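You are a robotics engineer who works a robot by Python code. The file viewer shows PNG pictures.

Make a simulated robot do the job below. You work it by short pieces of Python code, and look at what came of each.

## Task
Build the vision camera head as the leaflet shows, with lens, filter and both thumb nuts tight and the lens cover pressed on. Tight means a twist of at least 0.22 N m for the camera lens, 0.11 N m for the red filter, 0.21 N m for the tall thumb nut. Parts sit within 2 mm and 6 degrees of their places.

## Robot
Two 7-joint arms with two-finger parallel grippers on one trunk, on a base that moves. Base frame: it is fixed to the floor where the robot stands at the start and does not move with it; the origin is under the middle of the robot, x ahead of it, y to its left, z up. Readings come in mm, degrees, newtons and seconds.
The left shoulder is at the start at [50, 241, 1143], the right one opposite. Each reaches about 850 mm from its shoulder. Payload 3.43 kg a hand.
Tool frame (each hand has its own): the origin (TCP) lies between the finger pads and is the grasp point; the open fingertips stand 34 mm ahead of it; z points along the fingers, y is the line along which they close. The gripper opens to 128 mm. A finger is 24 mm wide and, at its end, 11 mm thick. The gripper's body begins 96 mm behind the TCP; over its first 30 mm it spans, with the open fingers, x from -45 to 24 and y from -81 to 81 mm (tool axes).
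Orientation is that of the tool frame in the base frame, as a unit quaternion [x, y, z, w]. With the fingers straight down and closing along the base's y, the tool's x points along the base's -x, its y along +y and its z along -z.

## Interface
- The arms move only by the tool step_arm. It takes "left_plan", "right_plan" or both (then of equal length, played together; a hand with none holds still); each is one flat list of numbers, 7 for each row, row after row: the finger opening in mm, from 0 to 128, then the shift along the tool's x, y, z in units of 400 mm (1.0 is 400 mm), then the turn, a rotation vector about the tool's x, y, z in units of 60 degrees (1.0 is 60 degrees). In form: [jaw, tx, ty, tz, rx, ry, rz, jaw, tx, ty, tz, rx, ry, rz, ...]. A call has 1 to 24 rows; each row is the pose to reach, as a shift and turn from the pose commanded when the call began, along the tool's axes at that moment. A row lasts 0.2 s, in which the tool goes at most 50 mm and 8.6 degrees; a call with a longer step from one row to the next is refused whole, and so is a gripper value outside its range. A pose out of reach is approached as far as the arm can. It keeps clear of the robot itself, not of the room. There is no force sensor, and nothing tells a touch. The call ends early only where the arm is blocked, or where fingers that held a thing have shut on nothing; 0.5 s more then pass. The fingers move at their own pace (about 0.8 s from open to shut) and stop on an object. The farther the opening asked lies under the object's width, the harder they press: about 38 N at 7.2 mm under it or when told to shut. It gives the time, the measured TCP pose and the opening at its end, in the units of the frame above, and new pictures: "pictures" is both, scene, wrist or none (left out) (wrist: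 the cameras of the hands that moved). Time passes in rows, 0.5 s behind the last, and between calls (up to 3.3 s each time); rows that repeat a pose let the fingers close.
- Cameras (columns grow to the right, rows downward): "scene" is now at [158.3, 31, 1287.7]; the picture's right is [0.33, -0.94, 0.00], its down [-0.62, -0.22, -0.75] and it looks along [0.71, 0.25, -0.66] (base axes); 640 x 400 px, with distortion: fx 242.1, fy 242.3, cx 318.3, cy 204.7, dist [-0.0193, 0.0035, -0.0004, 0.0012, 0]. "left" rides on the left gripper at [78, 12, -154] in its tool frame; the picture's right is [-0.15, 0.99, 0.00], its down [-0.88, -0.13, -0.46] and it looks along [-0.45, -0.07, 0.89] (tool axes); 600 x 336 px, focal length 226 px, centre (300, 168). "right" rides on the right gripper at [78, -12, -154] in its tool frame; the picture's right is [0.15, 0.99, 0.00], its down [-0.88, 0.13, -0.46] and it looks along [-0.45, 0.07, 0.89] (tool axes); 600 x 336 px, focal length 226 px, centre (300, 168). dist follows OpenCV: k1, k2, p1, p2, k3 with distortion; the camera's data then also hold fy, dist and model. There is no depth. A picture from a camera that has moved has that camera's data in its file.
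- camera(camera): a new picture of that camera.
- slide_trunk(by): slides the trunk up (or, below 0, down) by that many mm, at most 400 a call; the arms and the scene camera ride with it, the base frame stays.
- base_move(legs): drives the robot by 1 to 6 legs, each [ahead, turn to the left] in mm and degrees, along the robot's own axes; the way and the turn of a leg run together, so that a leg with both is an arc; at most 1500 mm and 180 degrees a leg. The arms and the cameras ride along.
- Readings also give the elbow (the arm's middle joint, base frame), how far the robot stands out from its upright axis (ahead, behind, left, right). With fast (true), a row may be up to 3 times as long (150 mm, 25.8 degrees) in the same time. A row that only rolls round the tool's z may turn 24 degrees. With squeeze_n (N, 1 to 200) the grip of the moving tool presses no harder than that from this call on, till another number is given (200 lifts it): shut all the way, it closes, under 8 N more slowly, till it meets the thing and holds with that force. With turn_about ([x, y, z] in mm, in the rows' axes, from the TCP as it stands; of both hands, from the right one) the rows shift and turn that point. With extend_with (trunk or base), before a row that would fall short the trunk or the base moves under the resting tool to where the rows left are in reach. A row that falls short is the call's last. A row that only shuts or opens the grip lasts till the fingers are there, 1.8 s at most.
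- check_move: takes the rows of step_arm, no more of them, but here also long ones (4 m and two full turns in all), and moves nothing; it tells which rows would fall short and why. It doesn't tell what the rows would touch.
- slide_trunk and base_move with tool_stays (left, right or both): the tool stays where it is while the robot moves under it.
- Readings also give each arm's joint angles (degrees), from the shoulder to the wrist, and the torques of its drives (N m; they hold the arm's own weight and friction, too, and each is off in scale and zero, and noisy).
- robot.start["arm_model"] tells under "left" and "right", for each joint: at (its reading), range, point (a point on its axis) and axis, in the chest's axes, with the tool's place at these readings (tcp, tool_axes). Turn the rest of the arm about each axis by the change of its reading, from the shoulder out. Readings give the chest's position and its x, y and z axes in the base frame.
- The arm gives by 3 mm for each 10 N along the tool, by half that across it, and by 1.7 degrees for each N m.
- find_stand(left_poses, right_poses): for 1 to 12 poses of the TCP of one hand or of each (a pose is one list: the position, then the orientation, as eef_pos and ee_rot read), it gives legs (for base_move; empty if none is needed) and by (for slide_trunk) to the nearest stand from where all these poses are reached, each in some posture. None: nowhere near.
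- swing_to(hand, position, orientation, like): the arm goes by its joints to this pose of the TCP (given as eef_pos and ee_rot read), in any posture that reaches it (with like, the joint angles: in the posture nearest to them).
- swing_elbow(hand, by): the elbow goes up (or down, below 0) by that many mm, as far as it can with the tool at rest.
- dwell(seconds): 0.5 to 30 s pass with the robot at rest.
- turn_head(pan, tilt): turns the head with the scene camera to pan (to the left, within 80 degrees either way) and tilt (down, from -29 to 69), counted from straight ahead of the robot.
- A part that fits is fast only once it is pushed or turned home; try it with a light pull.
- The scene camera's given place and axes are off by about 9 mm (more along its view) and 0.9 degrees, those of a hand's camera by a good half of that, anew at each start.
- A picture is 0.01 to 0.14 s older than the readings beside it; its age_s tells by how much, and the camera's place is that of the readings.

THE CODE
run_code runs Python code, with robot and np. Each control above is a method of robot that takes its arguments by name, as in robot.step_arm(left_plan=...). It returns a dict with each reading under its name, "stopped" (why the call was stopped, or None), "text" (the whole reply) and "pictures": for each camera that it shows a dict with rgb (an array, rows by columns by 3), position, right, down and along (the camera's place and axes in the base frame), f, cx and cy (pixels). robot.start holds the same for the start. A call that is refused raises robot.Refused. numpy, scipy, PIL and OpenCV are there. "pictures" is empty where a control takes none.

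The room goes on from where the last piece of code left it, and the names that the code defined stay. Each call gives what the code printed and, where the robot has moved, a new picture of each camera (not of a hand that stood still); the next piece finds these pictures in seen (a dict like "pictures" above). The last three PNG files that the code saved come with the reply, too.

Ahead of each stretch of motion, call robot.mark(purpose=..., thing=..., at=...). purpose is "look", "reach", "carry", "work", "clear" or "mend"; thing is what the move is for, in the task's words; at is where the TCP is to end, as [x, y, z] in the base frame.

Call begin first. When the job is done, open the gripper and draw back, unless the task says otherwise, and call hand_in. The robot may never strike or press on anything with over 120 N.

Request:
begin()

```text
The code runs in /workdir/runs/start0.
time_s: 0.0
left_eef_pos: [289.6, 234.2, 1192.8]
left_ee_rot: [0.0, 1.0, 0.0, 0.0]
left_width: 128.0
left_joint angles: [-5.0, 136.0, 45.4, 112.2, -33.5, 97.4, -132.0]
left_joint torques: [5.13, 4.03, 3.31, -4.23, 0.04, -0.04, -0.07]
left_elbow: [82.8, 446.6, 1375.1]
right_eef_pos: [303.8, -35.0, 1134.6]
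right_ee_rot: [0.0, 1.0, -0.001, 0.001]
right_width: 127.9
right_joint angles: [105.6, 14.3, -61.3, 106.5, -64.0, 115.2, -78.0]
right_joint torques: [11.81, 0.96, 4.81, -2.15, 0.05, 0.1, -0.04]
right_elbow: [340.9, -301.2, 1234.3]
trunk travel left (down, up): [-315.0, 87.0]
robot x, y, heading: [1.5, -0.9, 0.0]
stands out: [404.0, 280.0, 519.0, 363.0]
chest position: [0.1, 0.0, 1143.4]
chest axes: [[1.0, 0.0, 0.0], [0.0, 1.0, 0.0], [0.0, 0.0, 1.0]]
head pan, tilt: [19.4, 41.4]
at 0 s; pictures: scene, right, left
```

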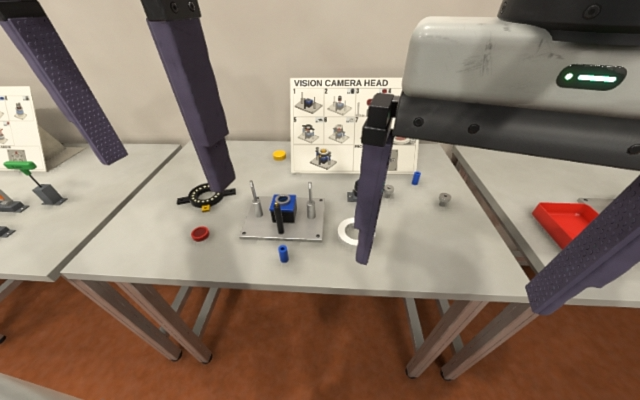

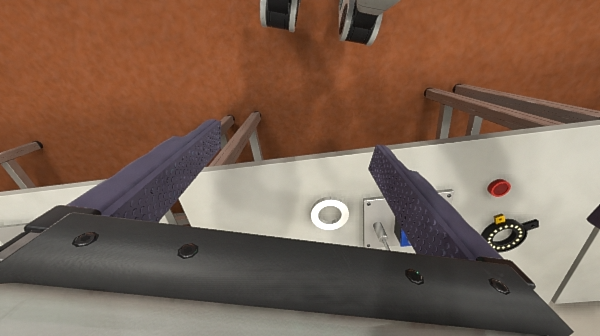

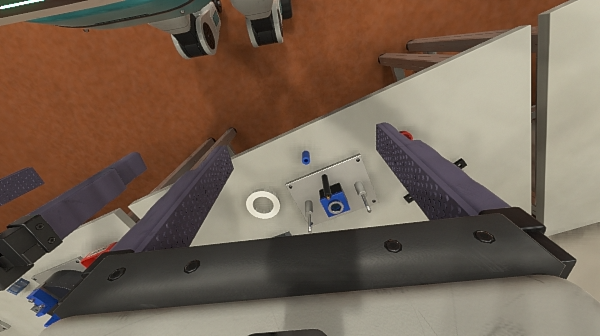

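```python
import cv2, json
from PIL import Image
print(robot.start.keys())
for k,v in robot.start.items():
    if k not in('pictures',): print(k, v)
P=robot.start['pictures']
for k,v in P.items():
    print(k,{a:b for a,b in v.items() if a!='rgb'})
def crop(rgb,box,s,name):
    im=Image.fromarray(np.asarray(rgb,dtype=np.uint8)).crop(box)
    im=im.resize((im.width*s,im.height*s),Image.LANCZOS); im.save(name)
crop(P['scene']['rgb'],(280,70,430,180),8,'a.png')
crop(P['scene']['rgb'],(160,130,470,290),5,'b.png')
crop(P['left']['rgb'],(220,100,480,260),5,'c.png')
```

```text
dict_keys(['stopped', 'text', 'time_s', 'left_eef_pos', 'left_ee_rot', 'left_width', 'left_joint angles', 'left_joint torques', 'left_elbow', 'right_eef_pos', 'right_ee_rot', 'right_width', 'right_joint angles', 'right_joint torques', 'right_elbow', 'trunk travel left (down, up)', 'robot x, y, heading', 'stands out', 'chest position', 'chest axes', 'head pan, tilt', 'pictures', 'arm_model'])
stopped None
text time_s: 0.0
left_eef_pos: [289.6, 234.2, 1192.8]
left_ee_rot: [0.0, 1.0, 0.0, 0.0]
left_width: 128.0
left_joint angles: [-5.0, 136.0, 45.4, 112.2, -33.5, 97.4, -132.0]
left_joint torques: [5.13, 4.03, 3.31, -4.23, 0.04, -0.04, -0.07]
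left_elbow: [82.8, 446.6, 1375.1]
right_eef_pos: [303.8, -35.0, 1134.6]
right_ee_rot: [0.0, 1.0, -0.001, 0.001]
right_width: 127.9
right_joint angles: [105.6, 14.3, -61.3, 106.5, -64.0, 115.2, -78.0]
right_joint torques: [11.81, 0.96, 4.81, -2.15, 0.05, 0.1, -0.04]
right_elbow: [340.9, -301.2, 1234.3]
trunk travel left (down, up): [-315.0, 87.0]
robot x, y, heading: [1.5, -0.9, 0.0]
stands out: [404.0, 280.0, 519.0, 363.0]
chest position: [0.1, 0.0, 1143.4]
chest axes: [[1.0, 0.0, 0.0], [0.0, 1.0, 0.0], [0.0, 0.0, 1.0]]
head pan, tilt: [19.4, 41.4]
time_s 0.0
left_eef_pos [289.6, 234.2, 1192.8]
left_ee_rot [0.0, 1.0, 0.0, 0.0]
left_width 128.0
left_joint angles [-5.0, 136.0, 45.4, 112.2, -33.5, 97.4, -132.0]
left_joint torques [5.13, 4.03, 3.31, -4.23, 0.04, -0.04, -0.07]
left_elbow [82.8, 446.6, 1375.1]
right_eef_pos [303.8, -35.0, 1134.6]
right_ee_rot [0.0, 1.0, -0.001, 0.001]
right_width 127.9
right_joint angles [105.6, 14.3, -61.3, 106.5, -64.0, 115.2, -78.0]
right_joint torques [11.81, 0.96, 4.81, -2.15, 0.05, 0.1, -0.04]
right_elbow [340.9, -301.2, 1234.3]
trunk travel left (down, up) [-315.0, 87.0]
robot x, y, heading [1.5, -0.9, 0.0]
stands out [404.0, 280.0, 519.0, 363.0]
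chest position [0.1, 0.0, 1143.4]
chest axes [[1.0, 0.0, 0.0], [0.0, 1.0, 0.0], [0.0, 0.0, 1.0]]
head pan, tilt [19.4, 41.4]
arm_model {'left': {'at': [-5.0, 136.01, 45.44, 112.21, -33.51, 97.4, -131.98], 'range': [[-66.0, 170.0], [-23.0, 147.0], [-147.0, 147.0], [2.0, 144.0], [-164.0, 164.0], [-115.0, 115.0], [-172.0, 172.0]], 'point': [[50.0, 176.7, 0.0], [50.0, 241.1, 0.0], [55.8, 305.7, 66.7], [84.3, 446.2, 230.8], [154.7, 384.4, 259.7], [290.0, 234.0, 286.0], [290.0, 234.0, 231.0]], 'axis': [[0.0, -1.0, 0.0], [0.9962, 0.0, -0.0871], [-0.0627, -0.6945, -0.7167], [0.6674, 0.5048, -0.5475], [-0.6633, 0.7371, -0.1289], [0.7433, 0.6689, -0.0001], [0.0, 0.0001, 1.0]], 'slides': [False, False, False, False, False, False, False], 'tcp': [290.0, 234.0, 50.0], 'tool_axes': [[-1.0, -0.0001, 0.0], [-0.0001, 1.0, -0.0001], [0.0, -0.0001, -1.0]]}, 'right': {'at': [105.56, 14.34, -61.32, 106.5, -63.97, 115.16, -78.01], 'range': [[-66.0, 170.0], [-23.0, 147.0], [-147.0, 147.0], [2.0, 144.0], [-164.0, 164.0], [-115.0, 115.0], [-172.0, 172.0]], 'point': [[50.0, -176.8, 0.0], [50.0, -241.2, 0.0], [136.8, -264.2, 24.2], [341.0, -300.9, 91.0], [341.3, -215.8, 139.7], [302.9, -35.2, 226.5], [302.9, -35.2, 171.5]], 'axis': [[0.0, -1.0, 0.0], [0.2682, 0.0, -0.9634], [0.9334, -0.2476, 0.2599], [-0.3498, -0.465, 0.8133], [-0.1879, 0.8853, 0.4253], [-0.9782, -0.2077, 0.0001], [-0.0002, 0.0001, -1.0]], 'slides': [False, False, False, False, False, False, False], 'tcp': [302.9, -35.2, -9.5], 'tool_axes': [[-1.0, 0.0001, 0.0002], [0.0001, 1.0, 0.0001], [-0.0002, 0.0001, -1.0]]}}
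scene {'position': array([ 158.3,   31. , 1287.7]), 'right': array([ 0.3314, -0.9435,  0.    ]), 'down': array([-0.6243, -0.2193, -0.7498]), 'along': array([ 0.7074,  0.2485, -0.6617]), 'f': 242.1, 'cx': 318.3, 'cy': 204.7, 'fy': 242.3, 'dist': array([-0.0193,  0.0035, -0.0004,  0.0012,  0.    ]), 'model': 'radial', 'age_s': 0.116}
right {'position': array([ 226.6,  -47.7, 1287.1]), 'right': array([-1.466e-01,  9.892e-01,  3.000e-04]), 'down': array([0.8805, 0.1303, 0.4557]), 'along': array([ 0.4508,  0.067 , -0.8901]), 'f': 226.1, 'cx': 300.0, 'cy': 168.0, 'age_s': 0.105}
left {'position': array([ 212.6,  246. , 1348.2]), 'right': array([ 1.468e-01,  9.891e-01, -5.000e-04]), 'down': array([ 0.8805, -0.1305,  0.4558]), 'along': array([ 0.4507, -0.0673, -0.8901]), 'f': 226.1, 'cx': 300.0, 'cy': 168.0, 'age_s': 0.102}
at 0 s; pictures: a.png, b.png, c.png
```

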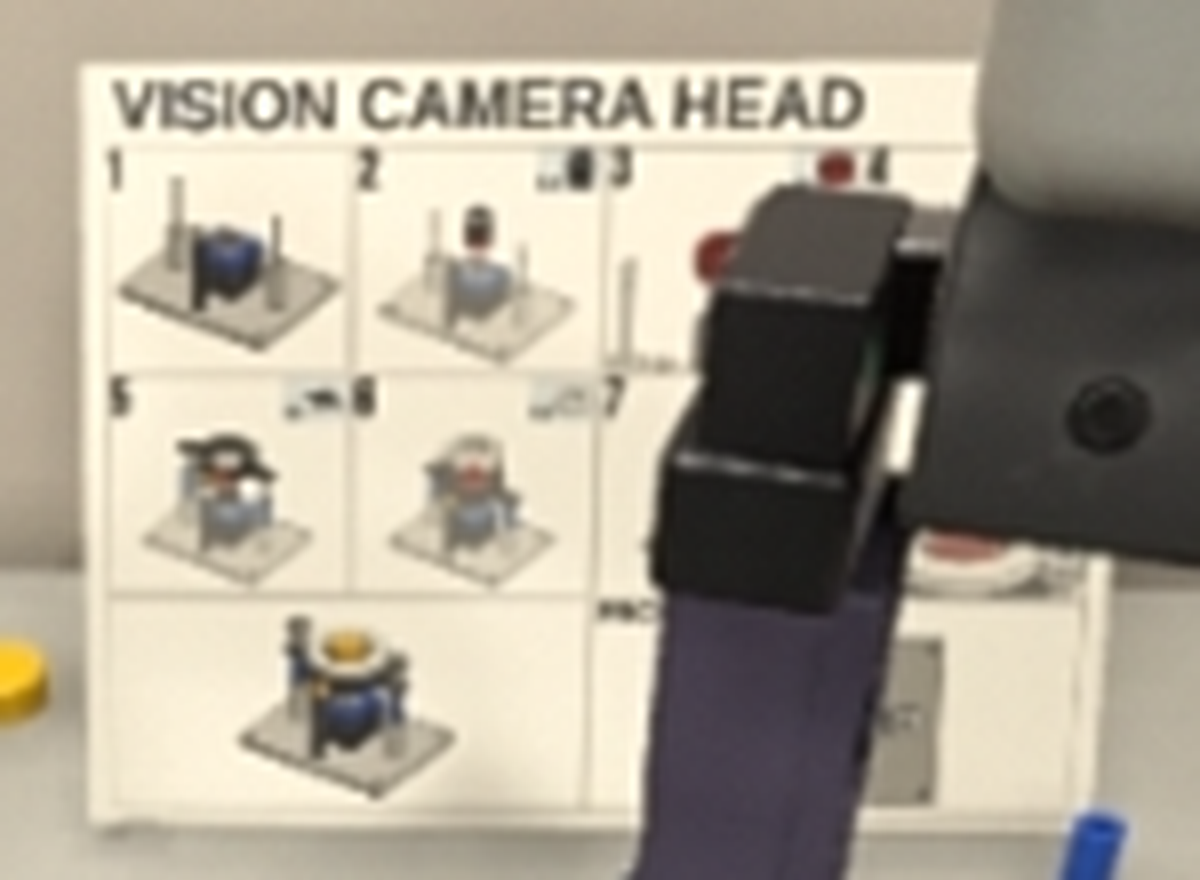

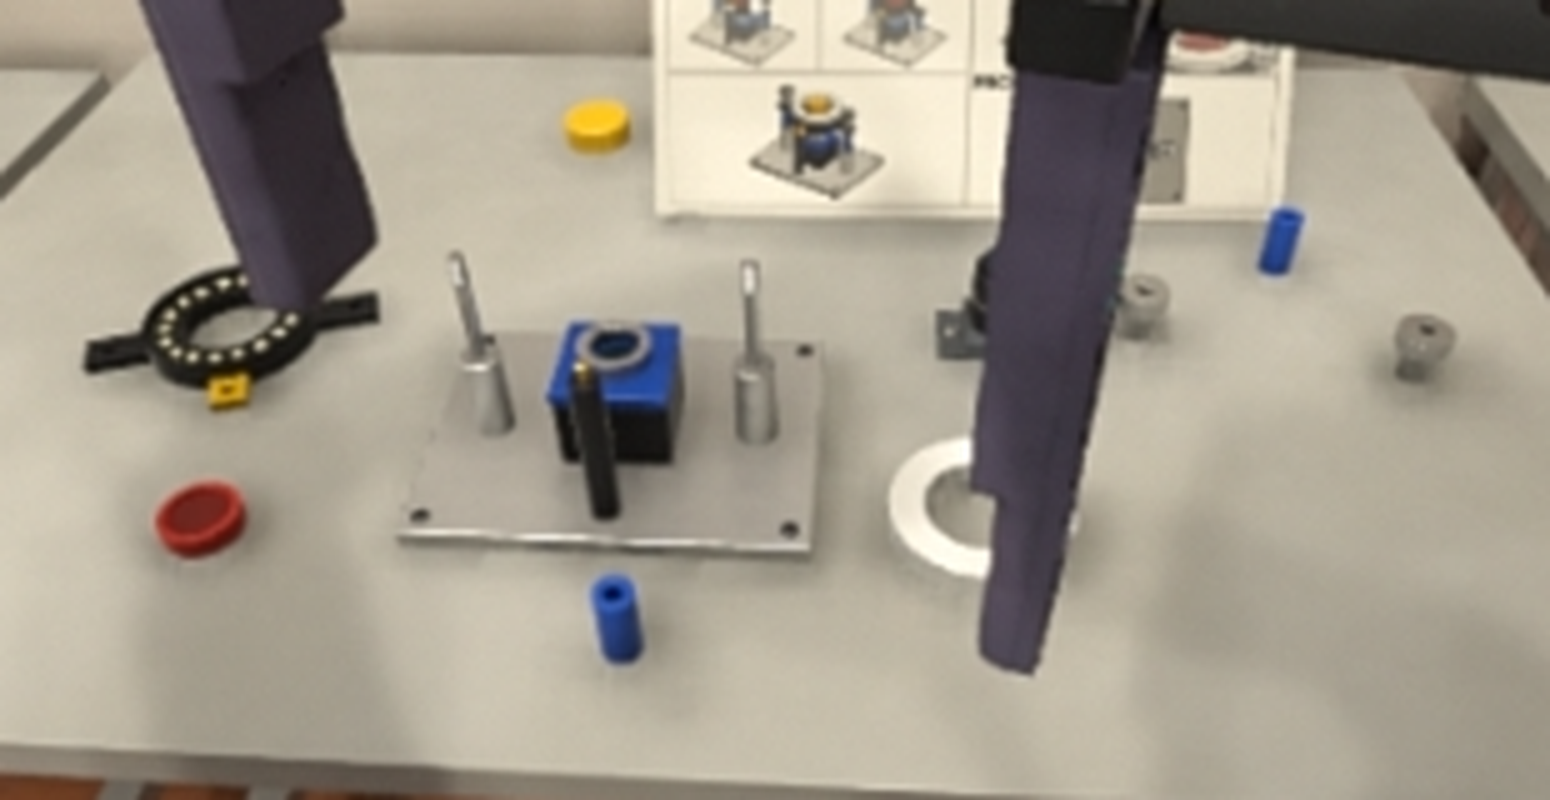

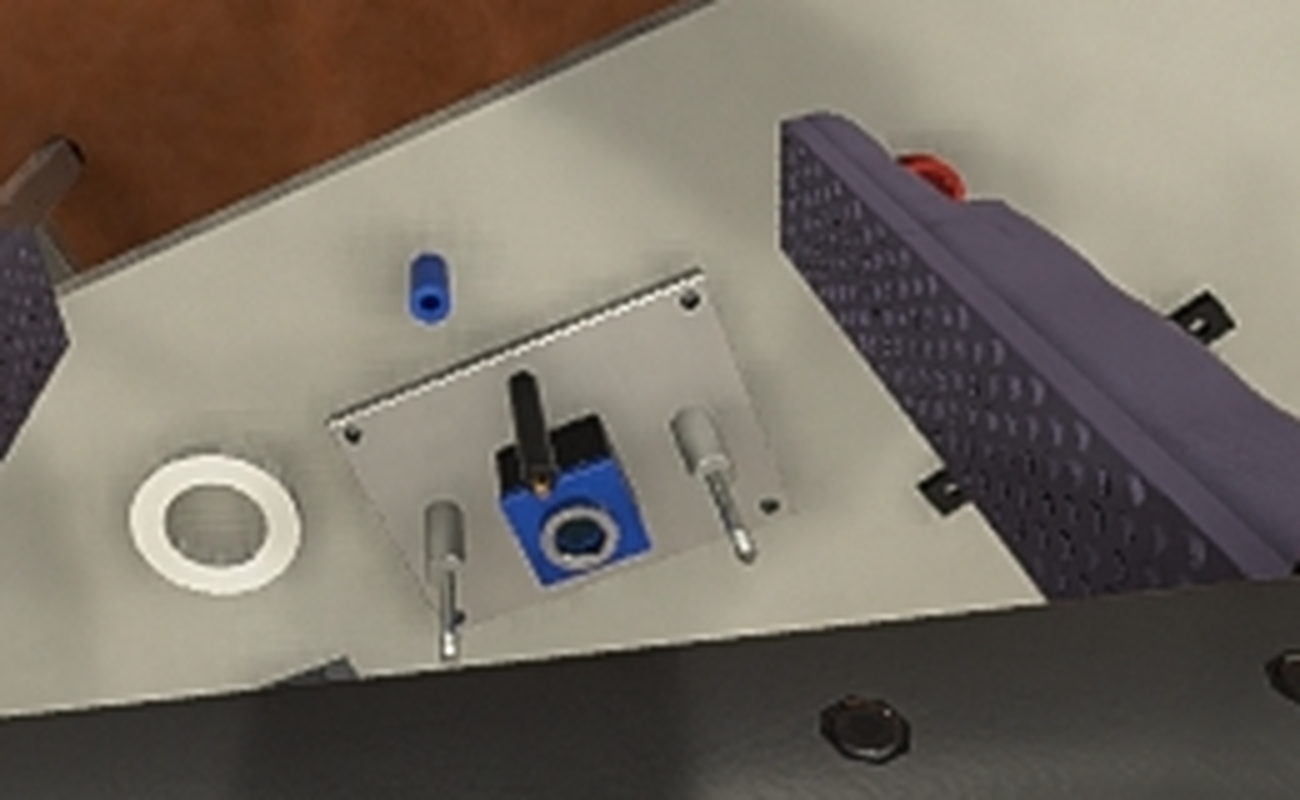

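```python
from scipy.spatial.transform import Rotation as Rot
np.set_printoptions(precision=1,suppress=True,linewidth=160)
def ray(c,u,v):
    if 'dist' in c:
        K=np.array([[c['f'],0,c['cx']],[0,c['fy'],c['cy']],[0,0,1.]])
        x,y=cv2.undistortPoints(np.array([[[u,v]]],float),K,np.array(c['dist'],float))[0,0]
    else:
        x,y=(u-c['cx'])/c['f'],(v-c['cy'])/c['f']
    d=x*np.array(c['right'])+y*np.array(c['down'])+np.array(c['along'])
    return np.array(c['position'],float),d/np.linalg.norm(d)
def proj(c,p):
    q=np.atleast_2d(p)-c['position']
    X=np.stack([q@c['right'],q@c['down'],q@c['along']],1)
    if 'dist' in c:
        K=np.array([[c['f'],0,c['cx']],[0,c['fy'],c['cy']],[0,0,1.]])
        r=cv2.projectPoints(X,np.zeros(3),np.zeros(3),K,np.array(c['dist'],float))[0][:,0]
    else:
        r=X[:,:2]/X[:,2:]*c['f']+[c['cx'],c['cy']]
    return r if np.ndim(p)>1 else r[0]
def onz(c,u,v,z):
    o,d=ray(c,u,v); return o+d*(z-o[2])/d[2]
def tri(obs):
    A=np.zeros((3,3));b=np.zeros(3);R=[]
    for c,u,v in obs:
        o,d=ray(c,u,v);M=np.eye(3)-np.outer(d,d);A+=M;b+=M@o;R.append((o,M))
    p=np.linalg.solve(A,b)
    return p,np.array([np.linalg.norm(M@(p-o)) for o,M in R])
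def un(box,s,x,y): return (box[0]+x/s-0.5,box[1]+y/s-0.5)
S0,L0,R0=P['scene'],P['left'],P['right']
sb=(160,130);lb=(220,100)
for n,a,b in [('FL',(420,515),(689,299)),('FR',(790,528),(352,433)),('BR',(805,350),(458,617)),('BL',(487,341),(769,505)),('spacer top',(613,592),(430,302)),('mount',(614,343),(578,537)),('pin',(581,370),(541,487)),('Lpost',(456,256),(748,556)),('Rpost',(750,264),(449,655))]:
    print(n,*tri([(S0,*un(sb,5,*a)),(L0,*un(lb,5,*b))]))
crop(R0['rgb'],(290,160,560,270),5,'c.png')
```

```text
FL [482.9 353.2 821.7] [6.7 6.7]
FR [532.8 168.8 828. ] [6.2 6.2]
BR [675.  209.3 819.8] [5.8 5.8]
BL [623.2 395.9 815.8] [6.3 6.3]
spacer top [448.4 222.7 855.5] [5.9 5.9]
mount [577.3 280.7 882.8] [5.5 5.5]
pin [516.8 263.5 920.1] [4.5 4.5]
Lpost [560.3 353.4 932.9] [4.9 4.9]
Rpost [594.5 210.  938.5] [5.2 5.2]
at 0 s; pictures: c.png
```

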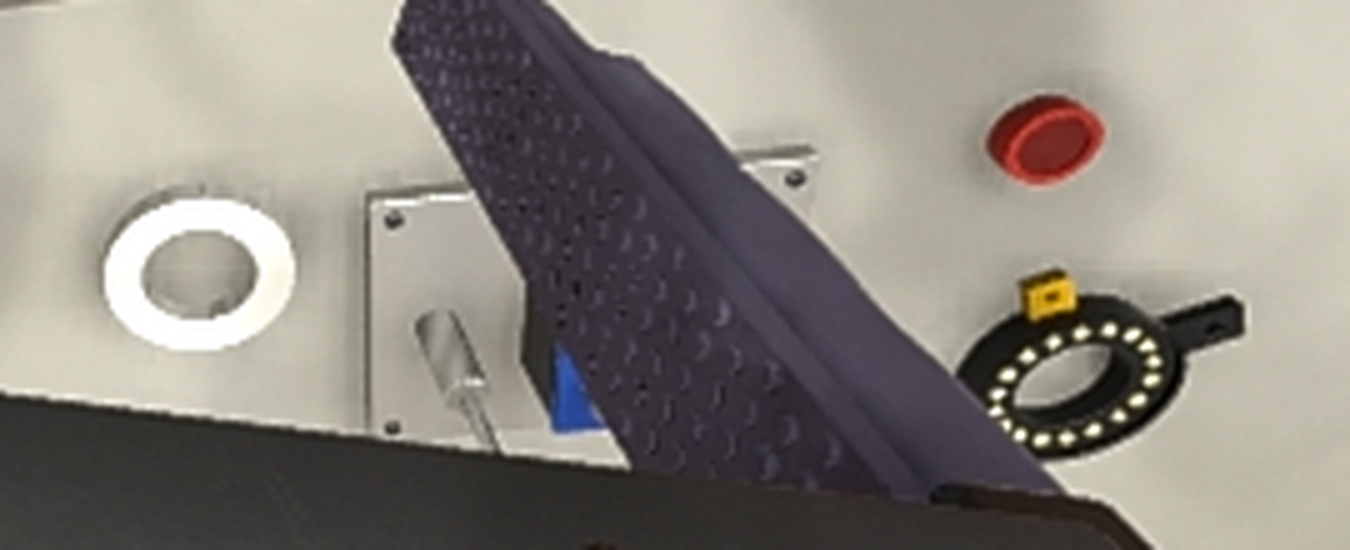

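```python
for n,(u,v) in dict(tFL=(61,273),tFR=(527,296),tBL=(190,141),tBR=(441,145),leafL=(291,172),leafR=(417,173),red=(200,235),ring=(205,197),earL=(180,201),earR=(233,191),yellow=(279,157),sp1=(284,260),sp2=(415,183),nut1=(388,195),nut2=(442,204),white=(357,232),lensbase=(350,198)).items():
    print(n,onz(S0,u,v,815))
import inspect
print([m for m in dir(robot) if not m.startswith('_')])
crop(S0['rgb'],(0,0,640,400),2,'a.png')
```

```text
tFL [248.  683.2 815. ]
tFR [ 536.1 -297.1  815. ]
tBL [868.2 858.4 815. ]
tBR [1181.  -144.9  815. ]
leafL [794.5 355.4 815. ]
leafR [934.  -59.7 815. ]
red [449.5 459.2 815. ]
ring [581.7 549.5 815. ]
earL [540.7 609.1 815. ]
earR [635.9 484.9 815. ]
yellow [872.6 440.5 815. ]
sp1 [451.9 219.6 815. ]
sp2 [870.8 -55.9 815. ]
nut1 [777.8  20.2 815. ]
nut2 [ 788.2 -137.   815. ]
white [595.4  77.2 815. ]
lensbase [724.7 127.6 815. ]
['Refused', 'start']
at 0 s; pictures: a.png
```

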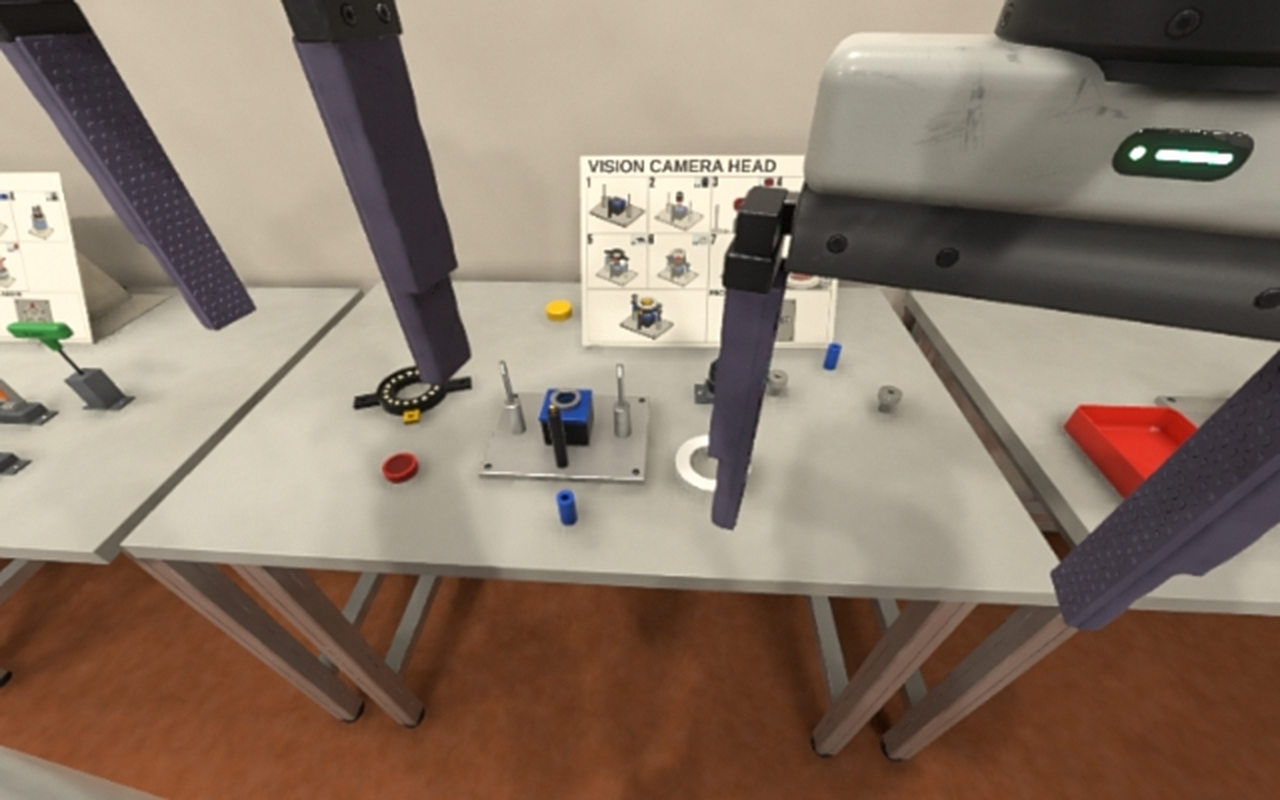

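```python
crop(L0['rgb'],(0,0,330,100),4,'a.png')
crop(R0['rgb'],(200,0,460,80),5,'b.png')
for c,u,v in [(L0,195,58),(L0,265,45),(R0,279,30),(R0,360,43)]:
    print(onz(c,u,v,50))
for z in (200,300,500,800,1000): print(z,onz(L0,100,27,z),onz(L0,200,3,z),onz(L0,0,25,z))
def Rdown(yaw,pitch=0):
    # yaw: heading of the hand (0: closing along base y, camera on the robot's side); pitch>0 leans the fingers ahead
    return Rot.from_euler('z',yaw,degrees=True)*Rot.from_euler('y',-pitch,degrees=True)*Rot.from_quat([0,1,0,0])
def pose(p,yaw,pitch=0): return list(map(float,p))+list(Rdown(yaw,pitch).as_quat())
Lp=[pose((449,459,850),16),pose((582,549,850),16),pose((578,282,980),16),pose((452,220,860),16)]
Rp=[pose((735,90,870),16),pose((871,-56,860),16),pose((788,-137,860),16),pose((560,353,990),16),pose((578,282,930),16),pose((595,77,850),16)]
r=robot.find_stand(left_poses=Lp,right_poses=Rp);print(r)
r=robot.find_stand(left_poses=Lp+[pose((873,440,850),16)],right_poses=Rp);print(r)
r=robot.find_stand(left_poses=Lp+[pose((873,440,850),16,25)],right_poses=Rp);print(r)
```

```text
[ 159.1 -294.9   50. ]
[154.4  75.5  50. ]
[ 149.3 -158.3   50. ]
[145.5 231.2  50. ]
200 [ -10.7 -596.   200. ] [ -28.6 -138.6  200. ] [  -80.8 -1018.6   200. ]
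300 [   8.8 -522.7  300. ] [  -7.6 -105.1  300. ] [ -55.3 -908.5  300. ]
500 [  47.7 -376.   500. ] [ 34.4 -38.1 500. ] [  -4.2 -688.2  500. ]
800 [ 106. -156.  800.] [ 97.5  62.4 800. ] [  72.5 -357.8  800. ]
1000 [ 144.9   -9.3 1000. ] [ 139.5  129.4 1000. ] [ 123.6 -137.5 1000. ]
{'stopped': None, 'text': 'legs: [[0.0, 33.7], [270.4, 0.0], [0.0, -18.7]]\nby: 0.0', 'legs': [[0.0, 33.7], [270.4, 0.0], [0.0, -18.7]], 'by': 0.0, 'pictures': {}}
{'stopped': None, 'text': 'legs: None\nby: None', 'legs': None, 'by': None, 'pictures': {}}
{'stopped': None, 'text': 'legs: [[0.0, 33.7], [270.4, 0.0], [0.0, -18.7]]\nby: 0.0', 'legs': [[0.0, 33.7], [270.4, 0.0], [0.0, -18.7]], 'by': 0.0, 'pictures': {}}
at 0 s; pictures: scene, a.png, b.png
```

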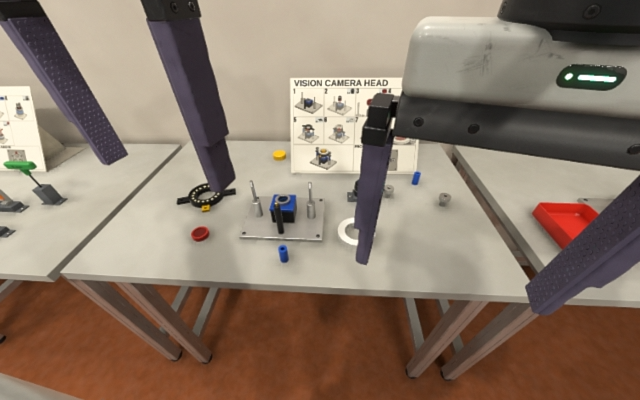

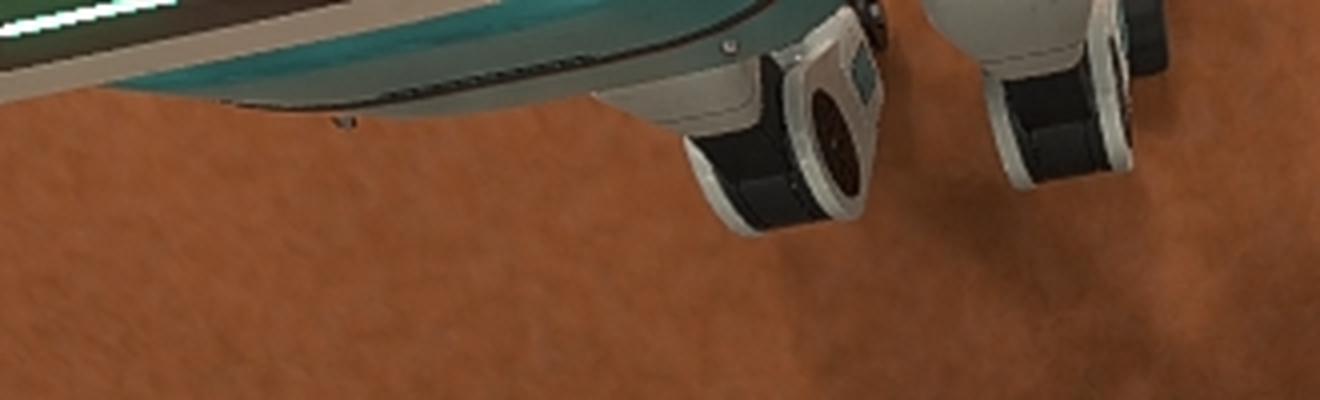

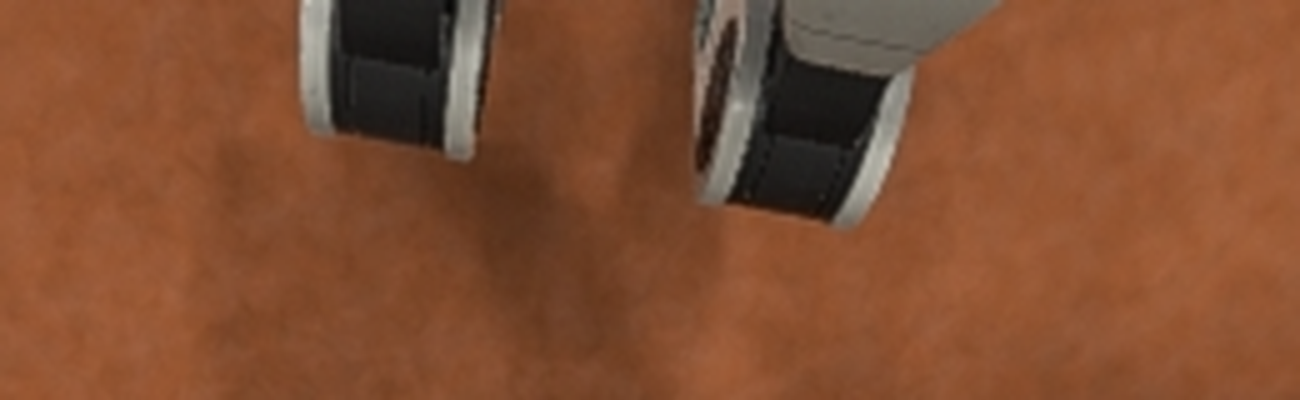

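```python
print(onz(S0,80,399,815),onz(S0,0,375,815))
LOG=[]   # (tag, camera name, picture dict, readings)
def keep(tag,r,pics=None):
    for k,v in (pics if pics is not None else r['pictures']).items():
        LOG.append(dict(tag=tag,cam=k,pic=v,rd={a:b for a,b in r.items() if a not in('pictures','text')}))
keep('start',robot.start)
robot.mark(purpose='reach',thing='camera lens',at=[528,195,1135])
r=robot.base_move(legs=[[0,33.7],[270,0],[0,-17.7]])
print(r['text']); last=r
```

```text
[105.7 409.  815. ] [ 81.6 568.5 815. ]
time_s: 4.7
left_eef_pos: [440.7, 442.1, 1192.8]
left_ee_rot: [-0.127, 0.992, 0.001, 0.001]
left_width: 128.0
left_joint angles: [-5.0, 136.0, 45.5, 112.2, -33.5, 97.4, -131.9]
left_joint torques: [5.51, 3.4, 3.1, -4.04, -0.06, -0.02, -0.1]
left_elbow: [186.8, 596.6, 1375.7]
right_eef_pos: [520.3, 185.4, 1134.0]
right_ee_rot: [-0.127, 0.992, 0.0, 0.0]
right_width: 127.9
right_joint angles: [105.5, 14.3, -61.3, 106.5, -64.0, 115.2, -78.0]
right_joint torques: [12.28, 0.76, 4.6, -2.27, 0.01, 0.1, -0.01]
right_elbow: [627.0, -60.4, 1232.1]
trunk travel left (down, up): [-315.0, 87.0]
robot x, y, heading: [219.9, 142.2, 14.6]
stands out: [404.0, 280.0, 519.0, 363.0]
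chest position: [218.2, 142.1, 1143.8]
chest axes: [[0.9675, 0.2527, 0.0], [-0.2527, 0.9675, 0.0001], [0.0001, -0.0001, 1.0]]
head pan, tilt: [19.4, 41.4]
at 5 s; pictures: scene, right, left
```

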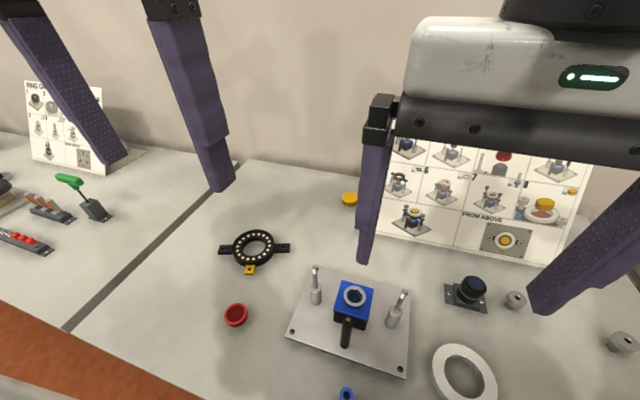

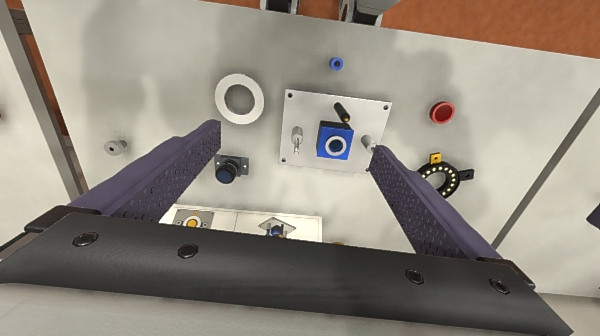

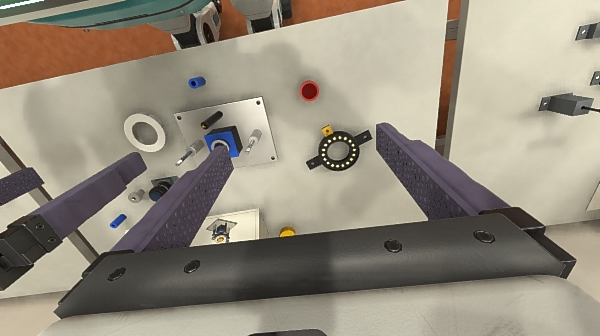

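```python
keep('stand',last,seen)
S1,L1,R1=seen['scene'],seen['left'],seen['right']
for k,v in seen.items(): print(k,{a:b for a,b in v.items() if a!='rgb'})
crop(S1['rgb'],(375,130,595,270),7,'a.png')
crop(S1['rgb'],(205,215,640,400),4,'b.png')
crop(R1['rgb'],(90,45,490,245),4,'c.png')
```

```text
scene {'position': array([ 364.1,  212.3, 1287.7]), 'right': array([ 0.6, -0.8, -0. ]), 'down': array([-0.5, -0.4, -0.7]), 'along': array([ 0.6,  0.4, -0.7]), 'f': 242.1, 'cx': 318.3, 'cy': 204.7, 'fy': 242.3, 'dist': array([-0.,  0., -0.,  0.,  0.]), 'model': 'radial', 'age_s': 0.124}
right {'position': array([ 448. ,  153.1, 1287.4]), 'right': array([-0.4,  0.9,  0. ]), 'down': array([0.8, 0.3, 0.5]), 'along': array([ 0.4,  0.2, -0.9]), 'f': 226.1, 'cx': 300.0, 'cy': 168.0, 'age_s': 0.113}
left {'position': array([ 362.4,  433.8, 1347.3]), 'right': array([-0.1,  1. , -0. ]), 'down': array([0.9, 0.1, 0.5]), 'along': array([ 0.5,  0. , -0.9]), 'f': 226.1, 'cx': 300.0, 'cy': 168.0, 'age_s': 0.11}
at 5 s; pictures: a.png, b.png, c.png
```

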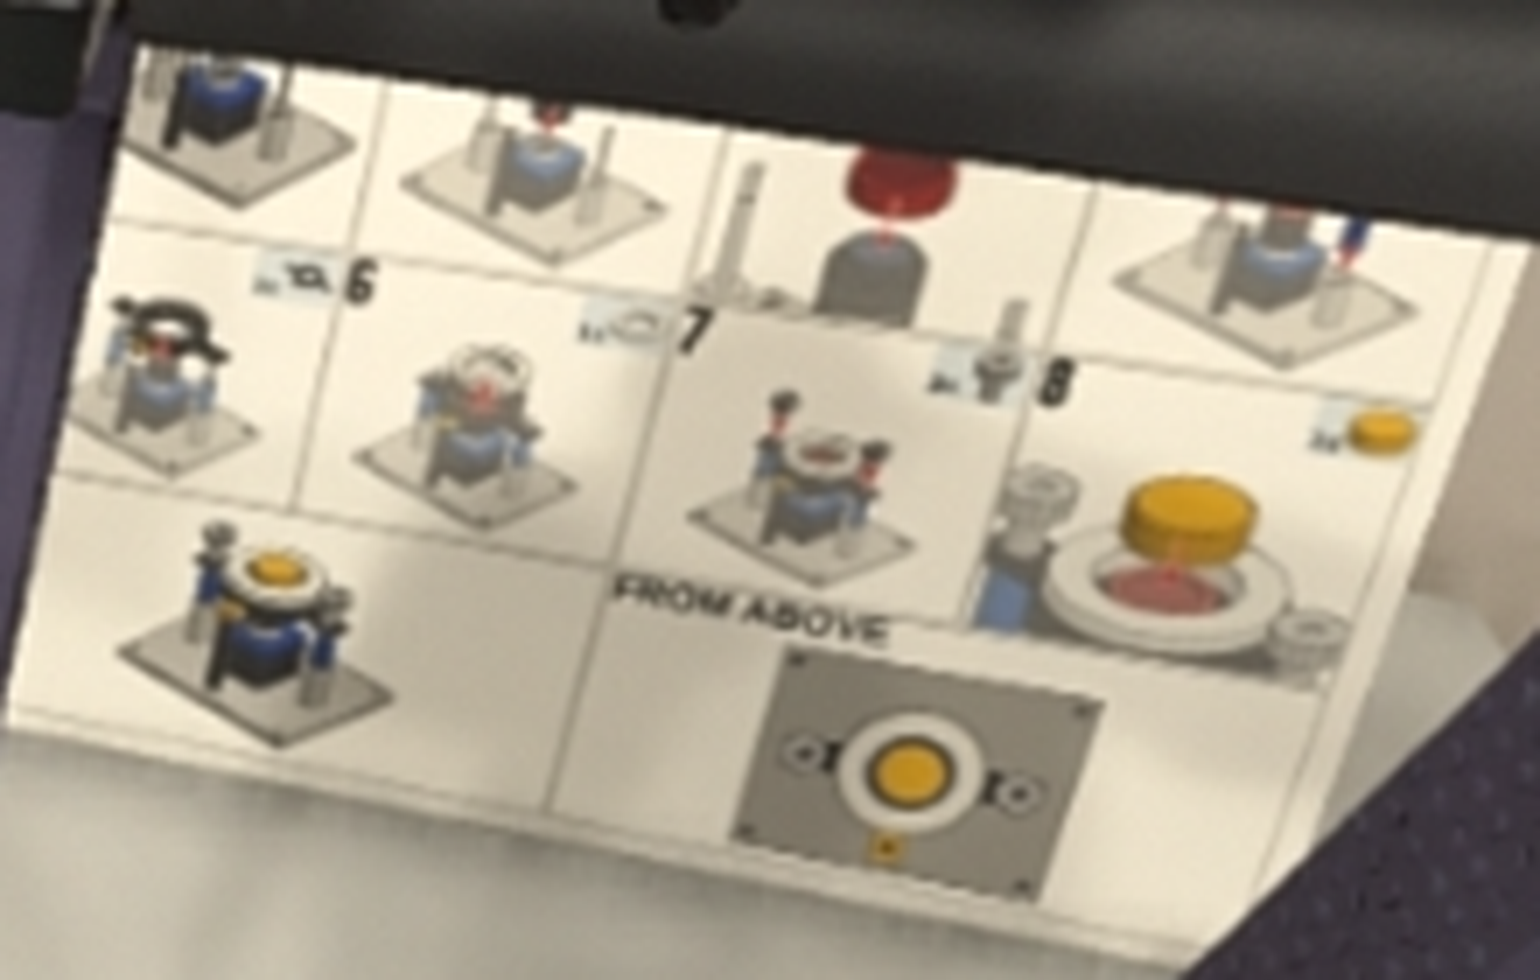

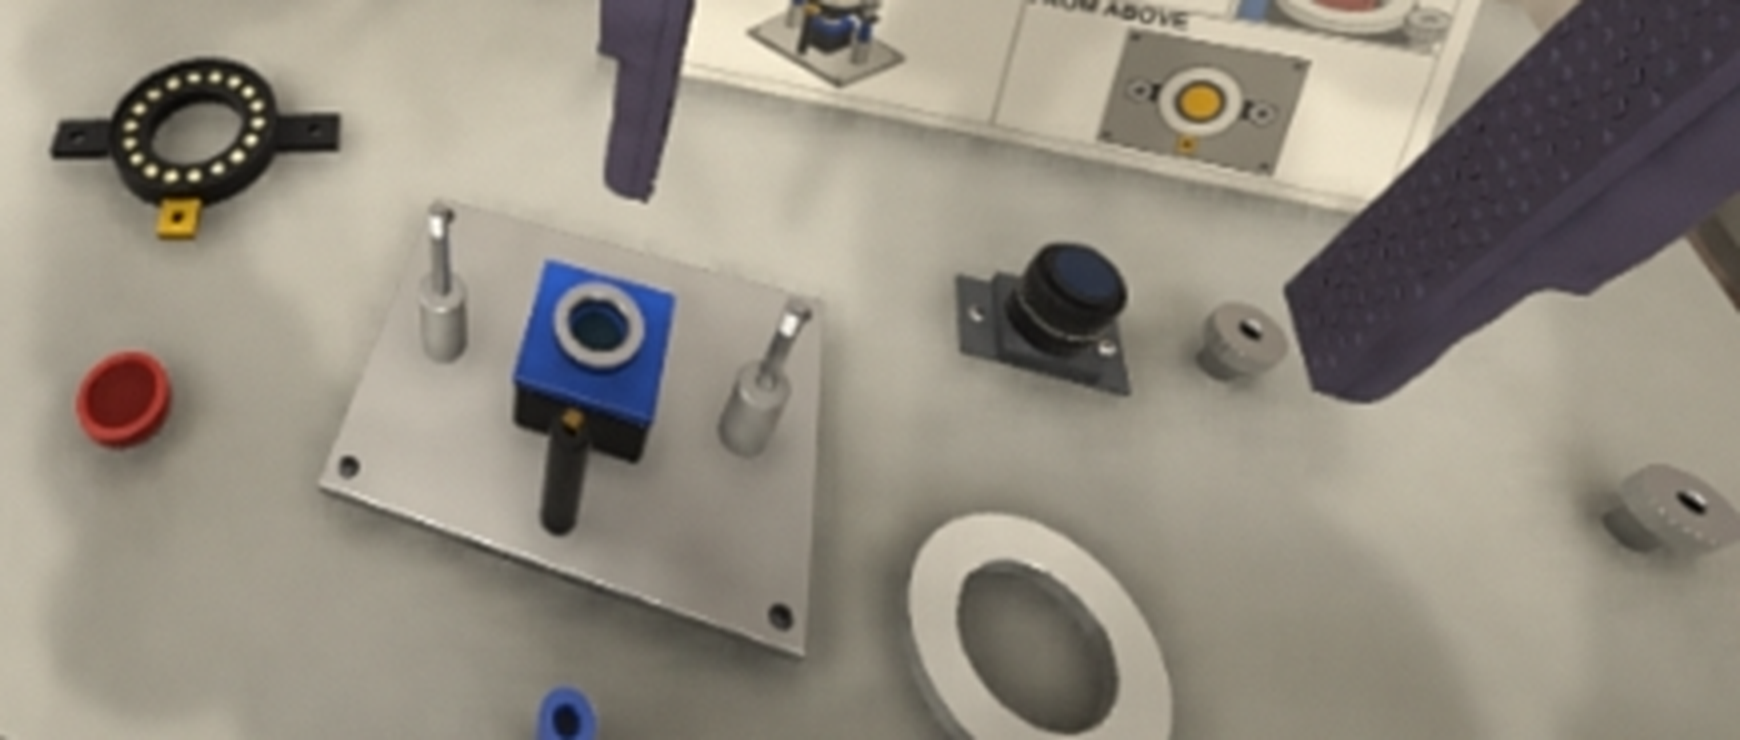

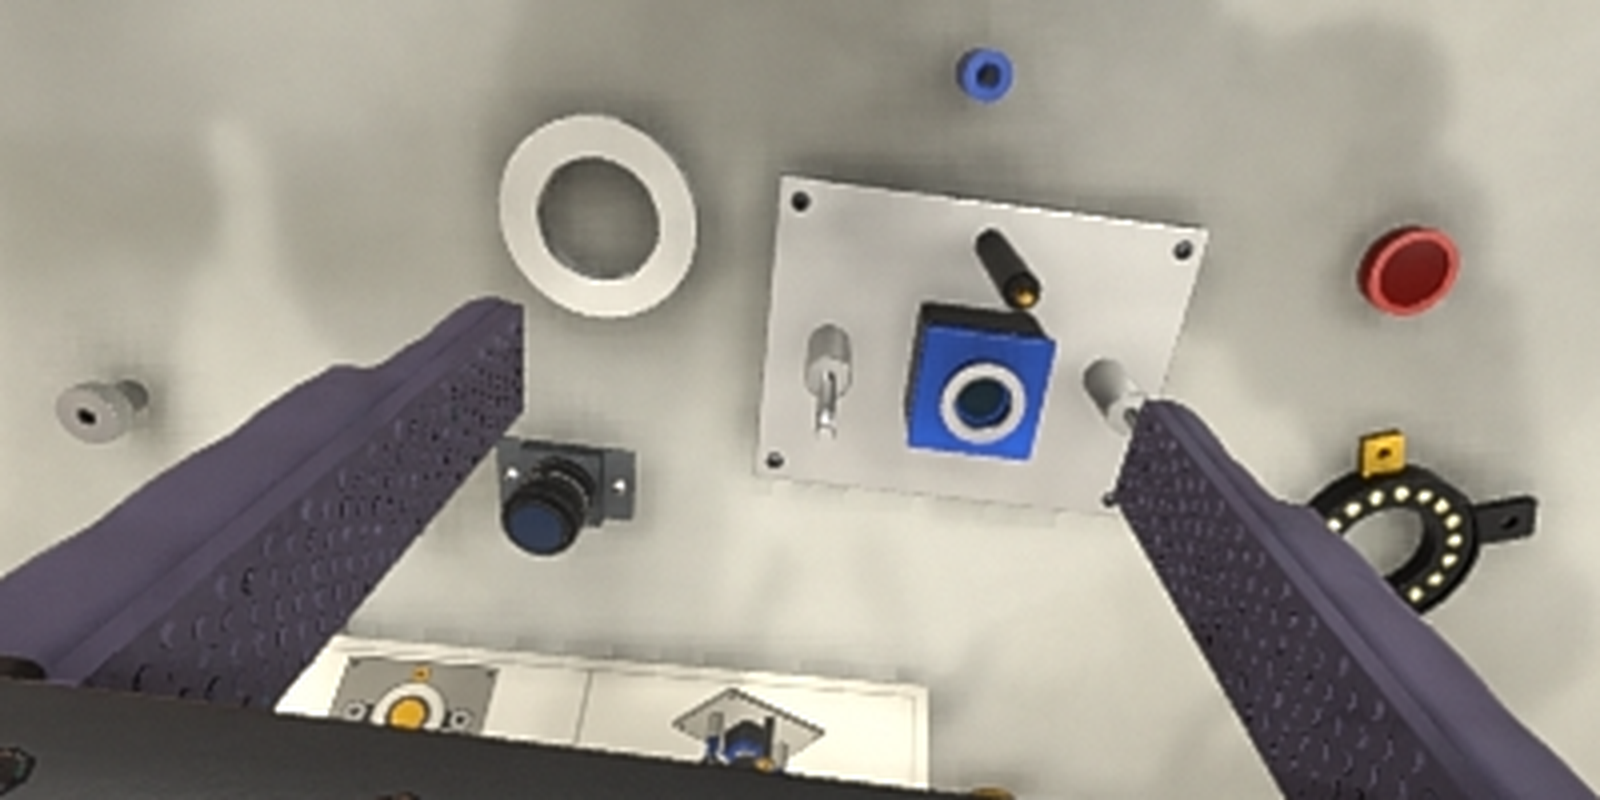

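```python
np.set_printoptions(precision=2,suppress=True,linewidth=160)
from PIL import ImageDraw
from scipy import ndimage as ndi
from scipy.optimize import least_squares
def camR(c):
    M=np.stack([c['right'],c['down'],c['along']],1).astype(float); U,_,V=np.linalg.svd(M); return U@V
for e in LOG:
    if e['cam']!='scene':
        h=e['cam'];Rt=Rot.from_quat(e['rd'][h+'_ee_rot']).as_matrix();p=np.array(e['rd'][h+'_eef_pos'])
        print(e['tag'],h,Rt.T@(e['pic']['position']-p),np.round((Rt.T@camR(e['pic'])).T.ravel(),4).tolist())
print(last['right_ee_rot'],last['right_eef_pos'],last['right_joint angles'])
def show(c,box,s,name,pts=(),curves=(),gamma=1.0,rs=Image.BICUBIC):
    a=np.asarray(c['rgb'],float)
    if gamma!=1: a=255*(a/255)**gamma
    box=[int(round(b)) for b in box]
    im=Image.fromarray(a.astype(np.uint8)).crop(box); im=im.resize((im.width*s,im.height*s),rs)
    d=ImageDraw.Draw(im)
    f=lambda p:((p[0]+.5-box[0])*s,(p[1]+.5-box[1])*s)
    for p in pts:
        x,y=f(p); d.line([x-5,y,x+5,y],fill=(255,0,255)); d.line([x,y-5,x,y+5],fill=(255,0,255))
    for cv in curves: d.line([f(p) for p in cv],fill=(0,255,0))
    if name: im.save(name)
    return im
def fingers(h,rd,c):
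    Rt=Rot.from_quat(rd[h+'_ee_rot']);p=np.array(rd[h+'_eef_pos']);w=rd[h+'_width']/2
    return [proj(c,Rt.apply([[12,s*w,-50],[12,s*w,34],[-12,s*w,34],[-12,s*w,-50]])+p) for s in(-1,1)]
show(R1,(60,100,520,270),4,'a.png',curves=fingers('right',last,R1),gamma=.7)
show(L1,(60,100,520,270),4,'b.png',curves=fingers('left',last,L1),gamma=.7)
```

```text
start right [  76.89  -13.01 -152.63] [0.1466, 0.9892, -0.0025, -0.8814, 0.1294, -0.4542, -0.449, 0.0688, 0.8909]
start left [  77.    11.8 -155.4] [-0.1468, 0.9892, 0.0005, -0.8805, -0.1305, -0.4557, -0.4507, -0.0673, 0.8901]
stand right [  78.11  -13.04 -153.4 ] [0.1468, 0.9892, -0.0003, -0.8799, 0.1305, -0.4569, -0.4519, 0.0673, 0.8895]
stand left [  77.52   11.96 -154.65] [-0.1454, 0.9894, 0.0039, -0.8822, -0.1278, -0.4532, -0.4479, -0.0693, 0.8914]
[-0.127, 0.992, 0.0, 0.0] [520.3, 185.4, 1134.0] [105.5, 14.3, -61.3, 106.5, -64.0, 115.2, -78.0]
at 5 s; pictures: a.png, b.png
```

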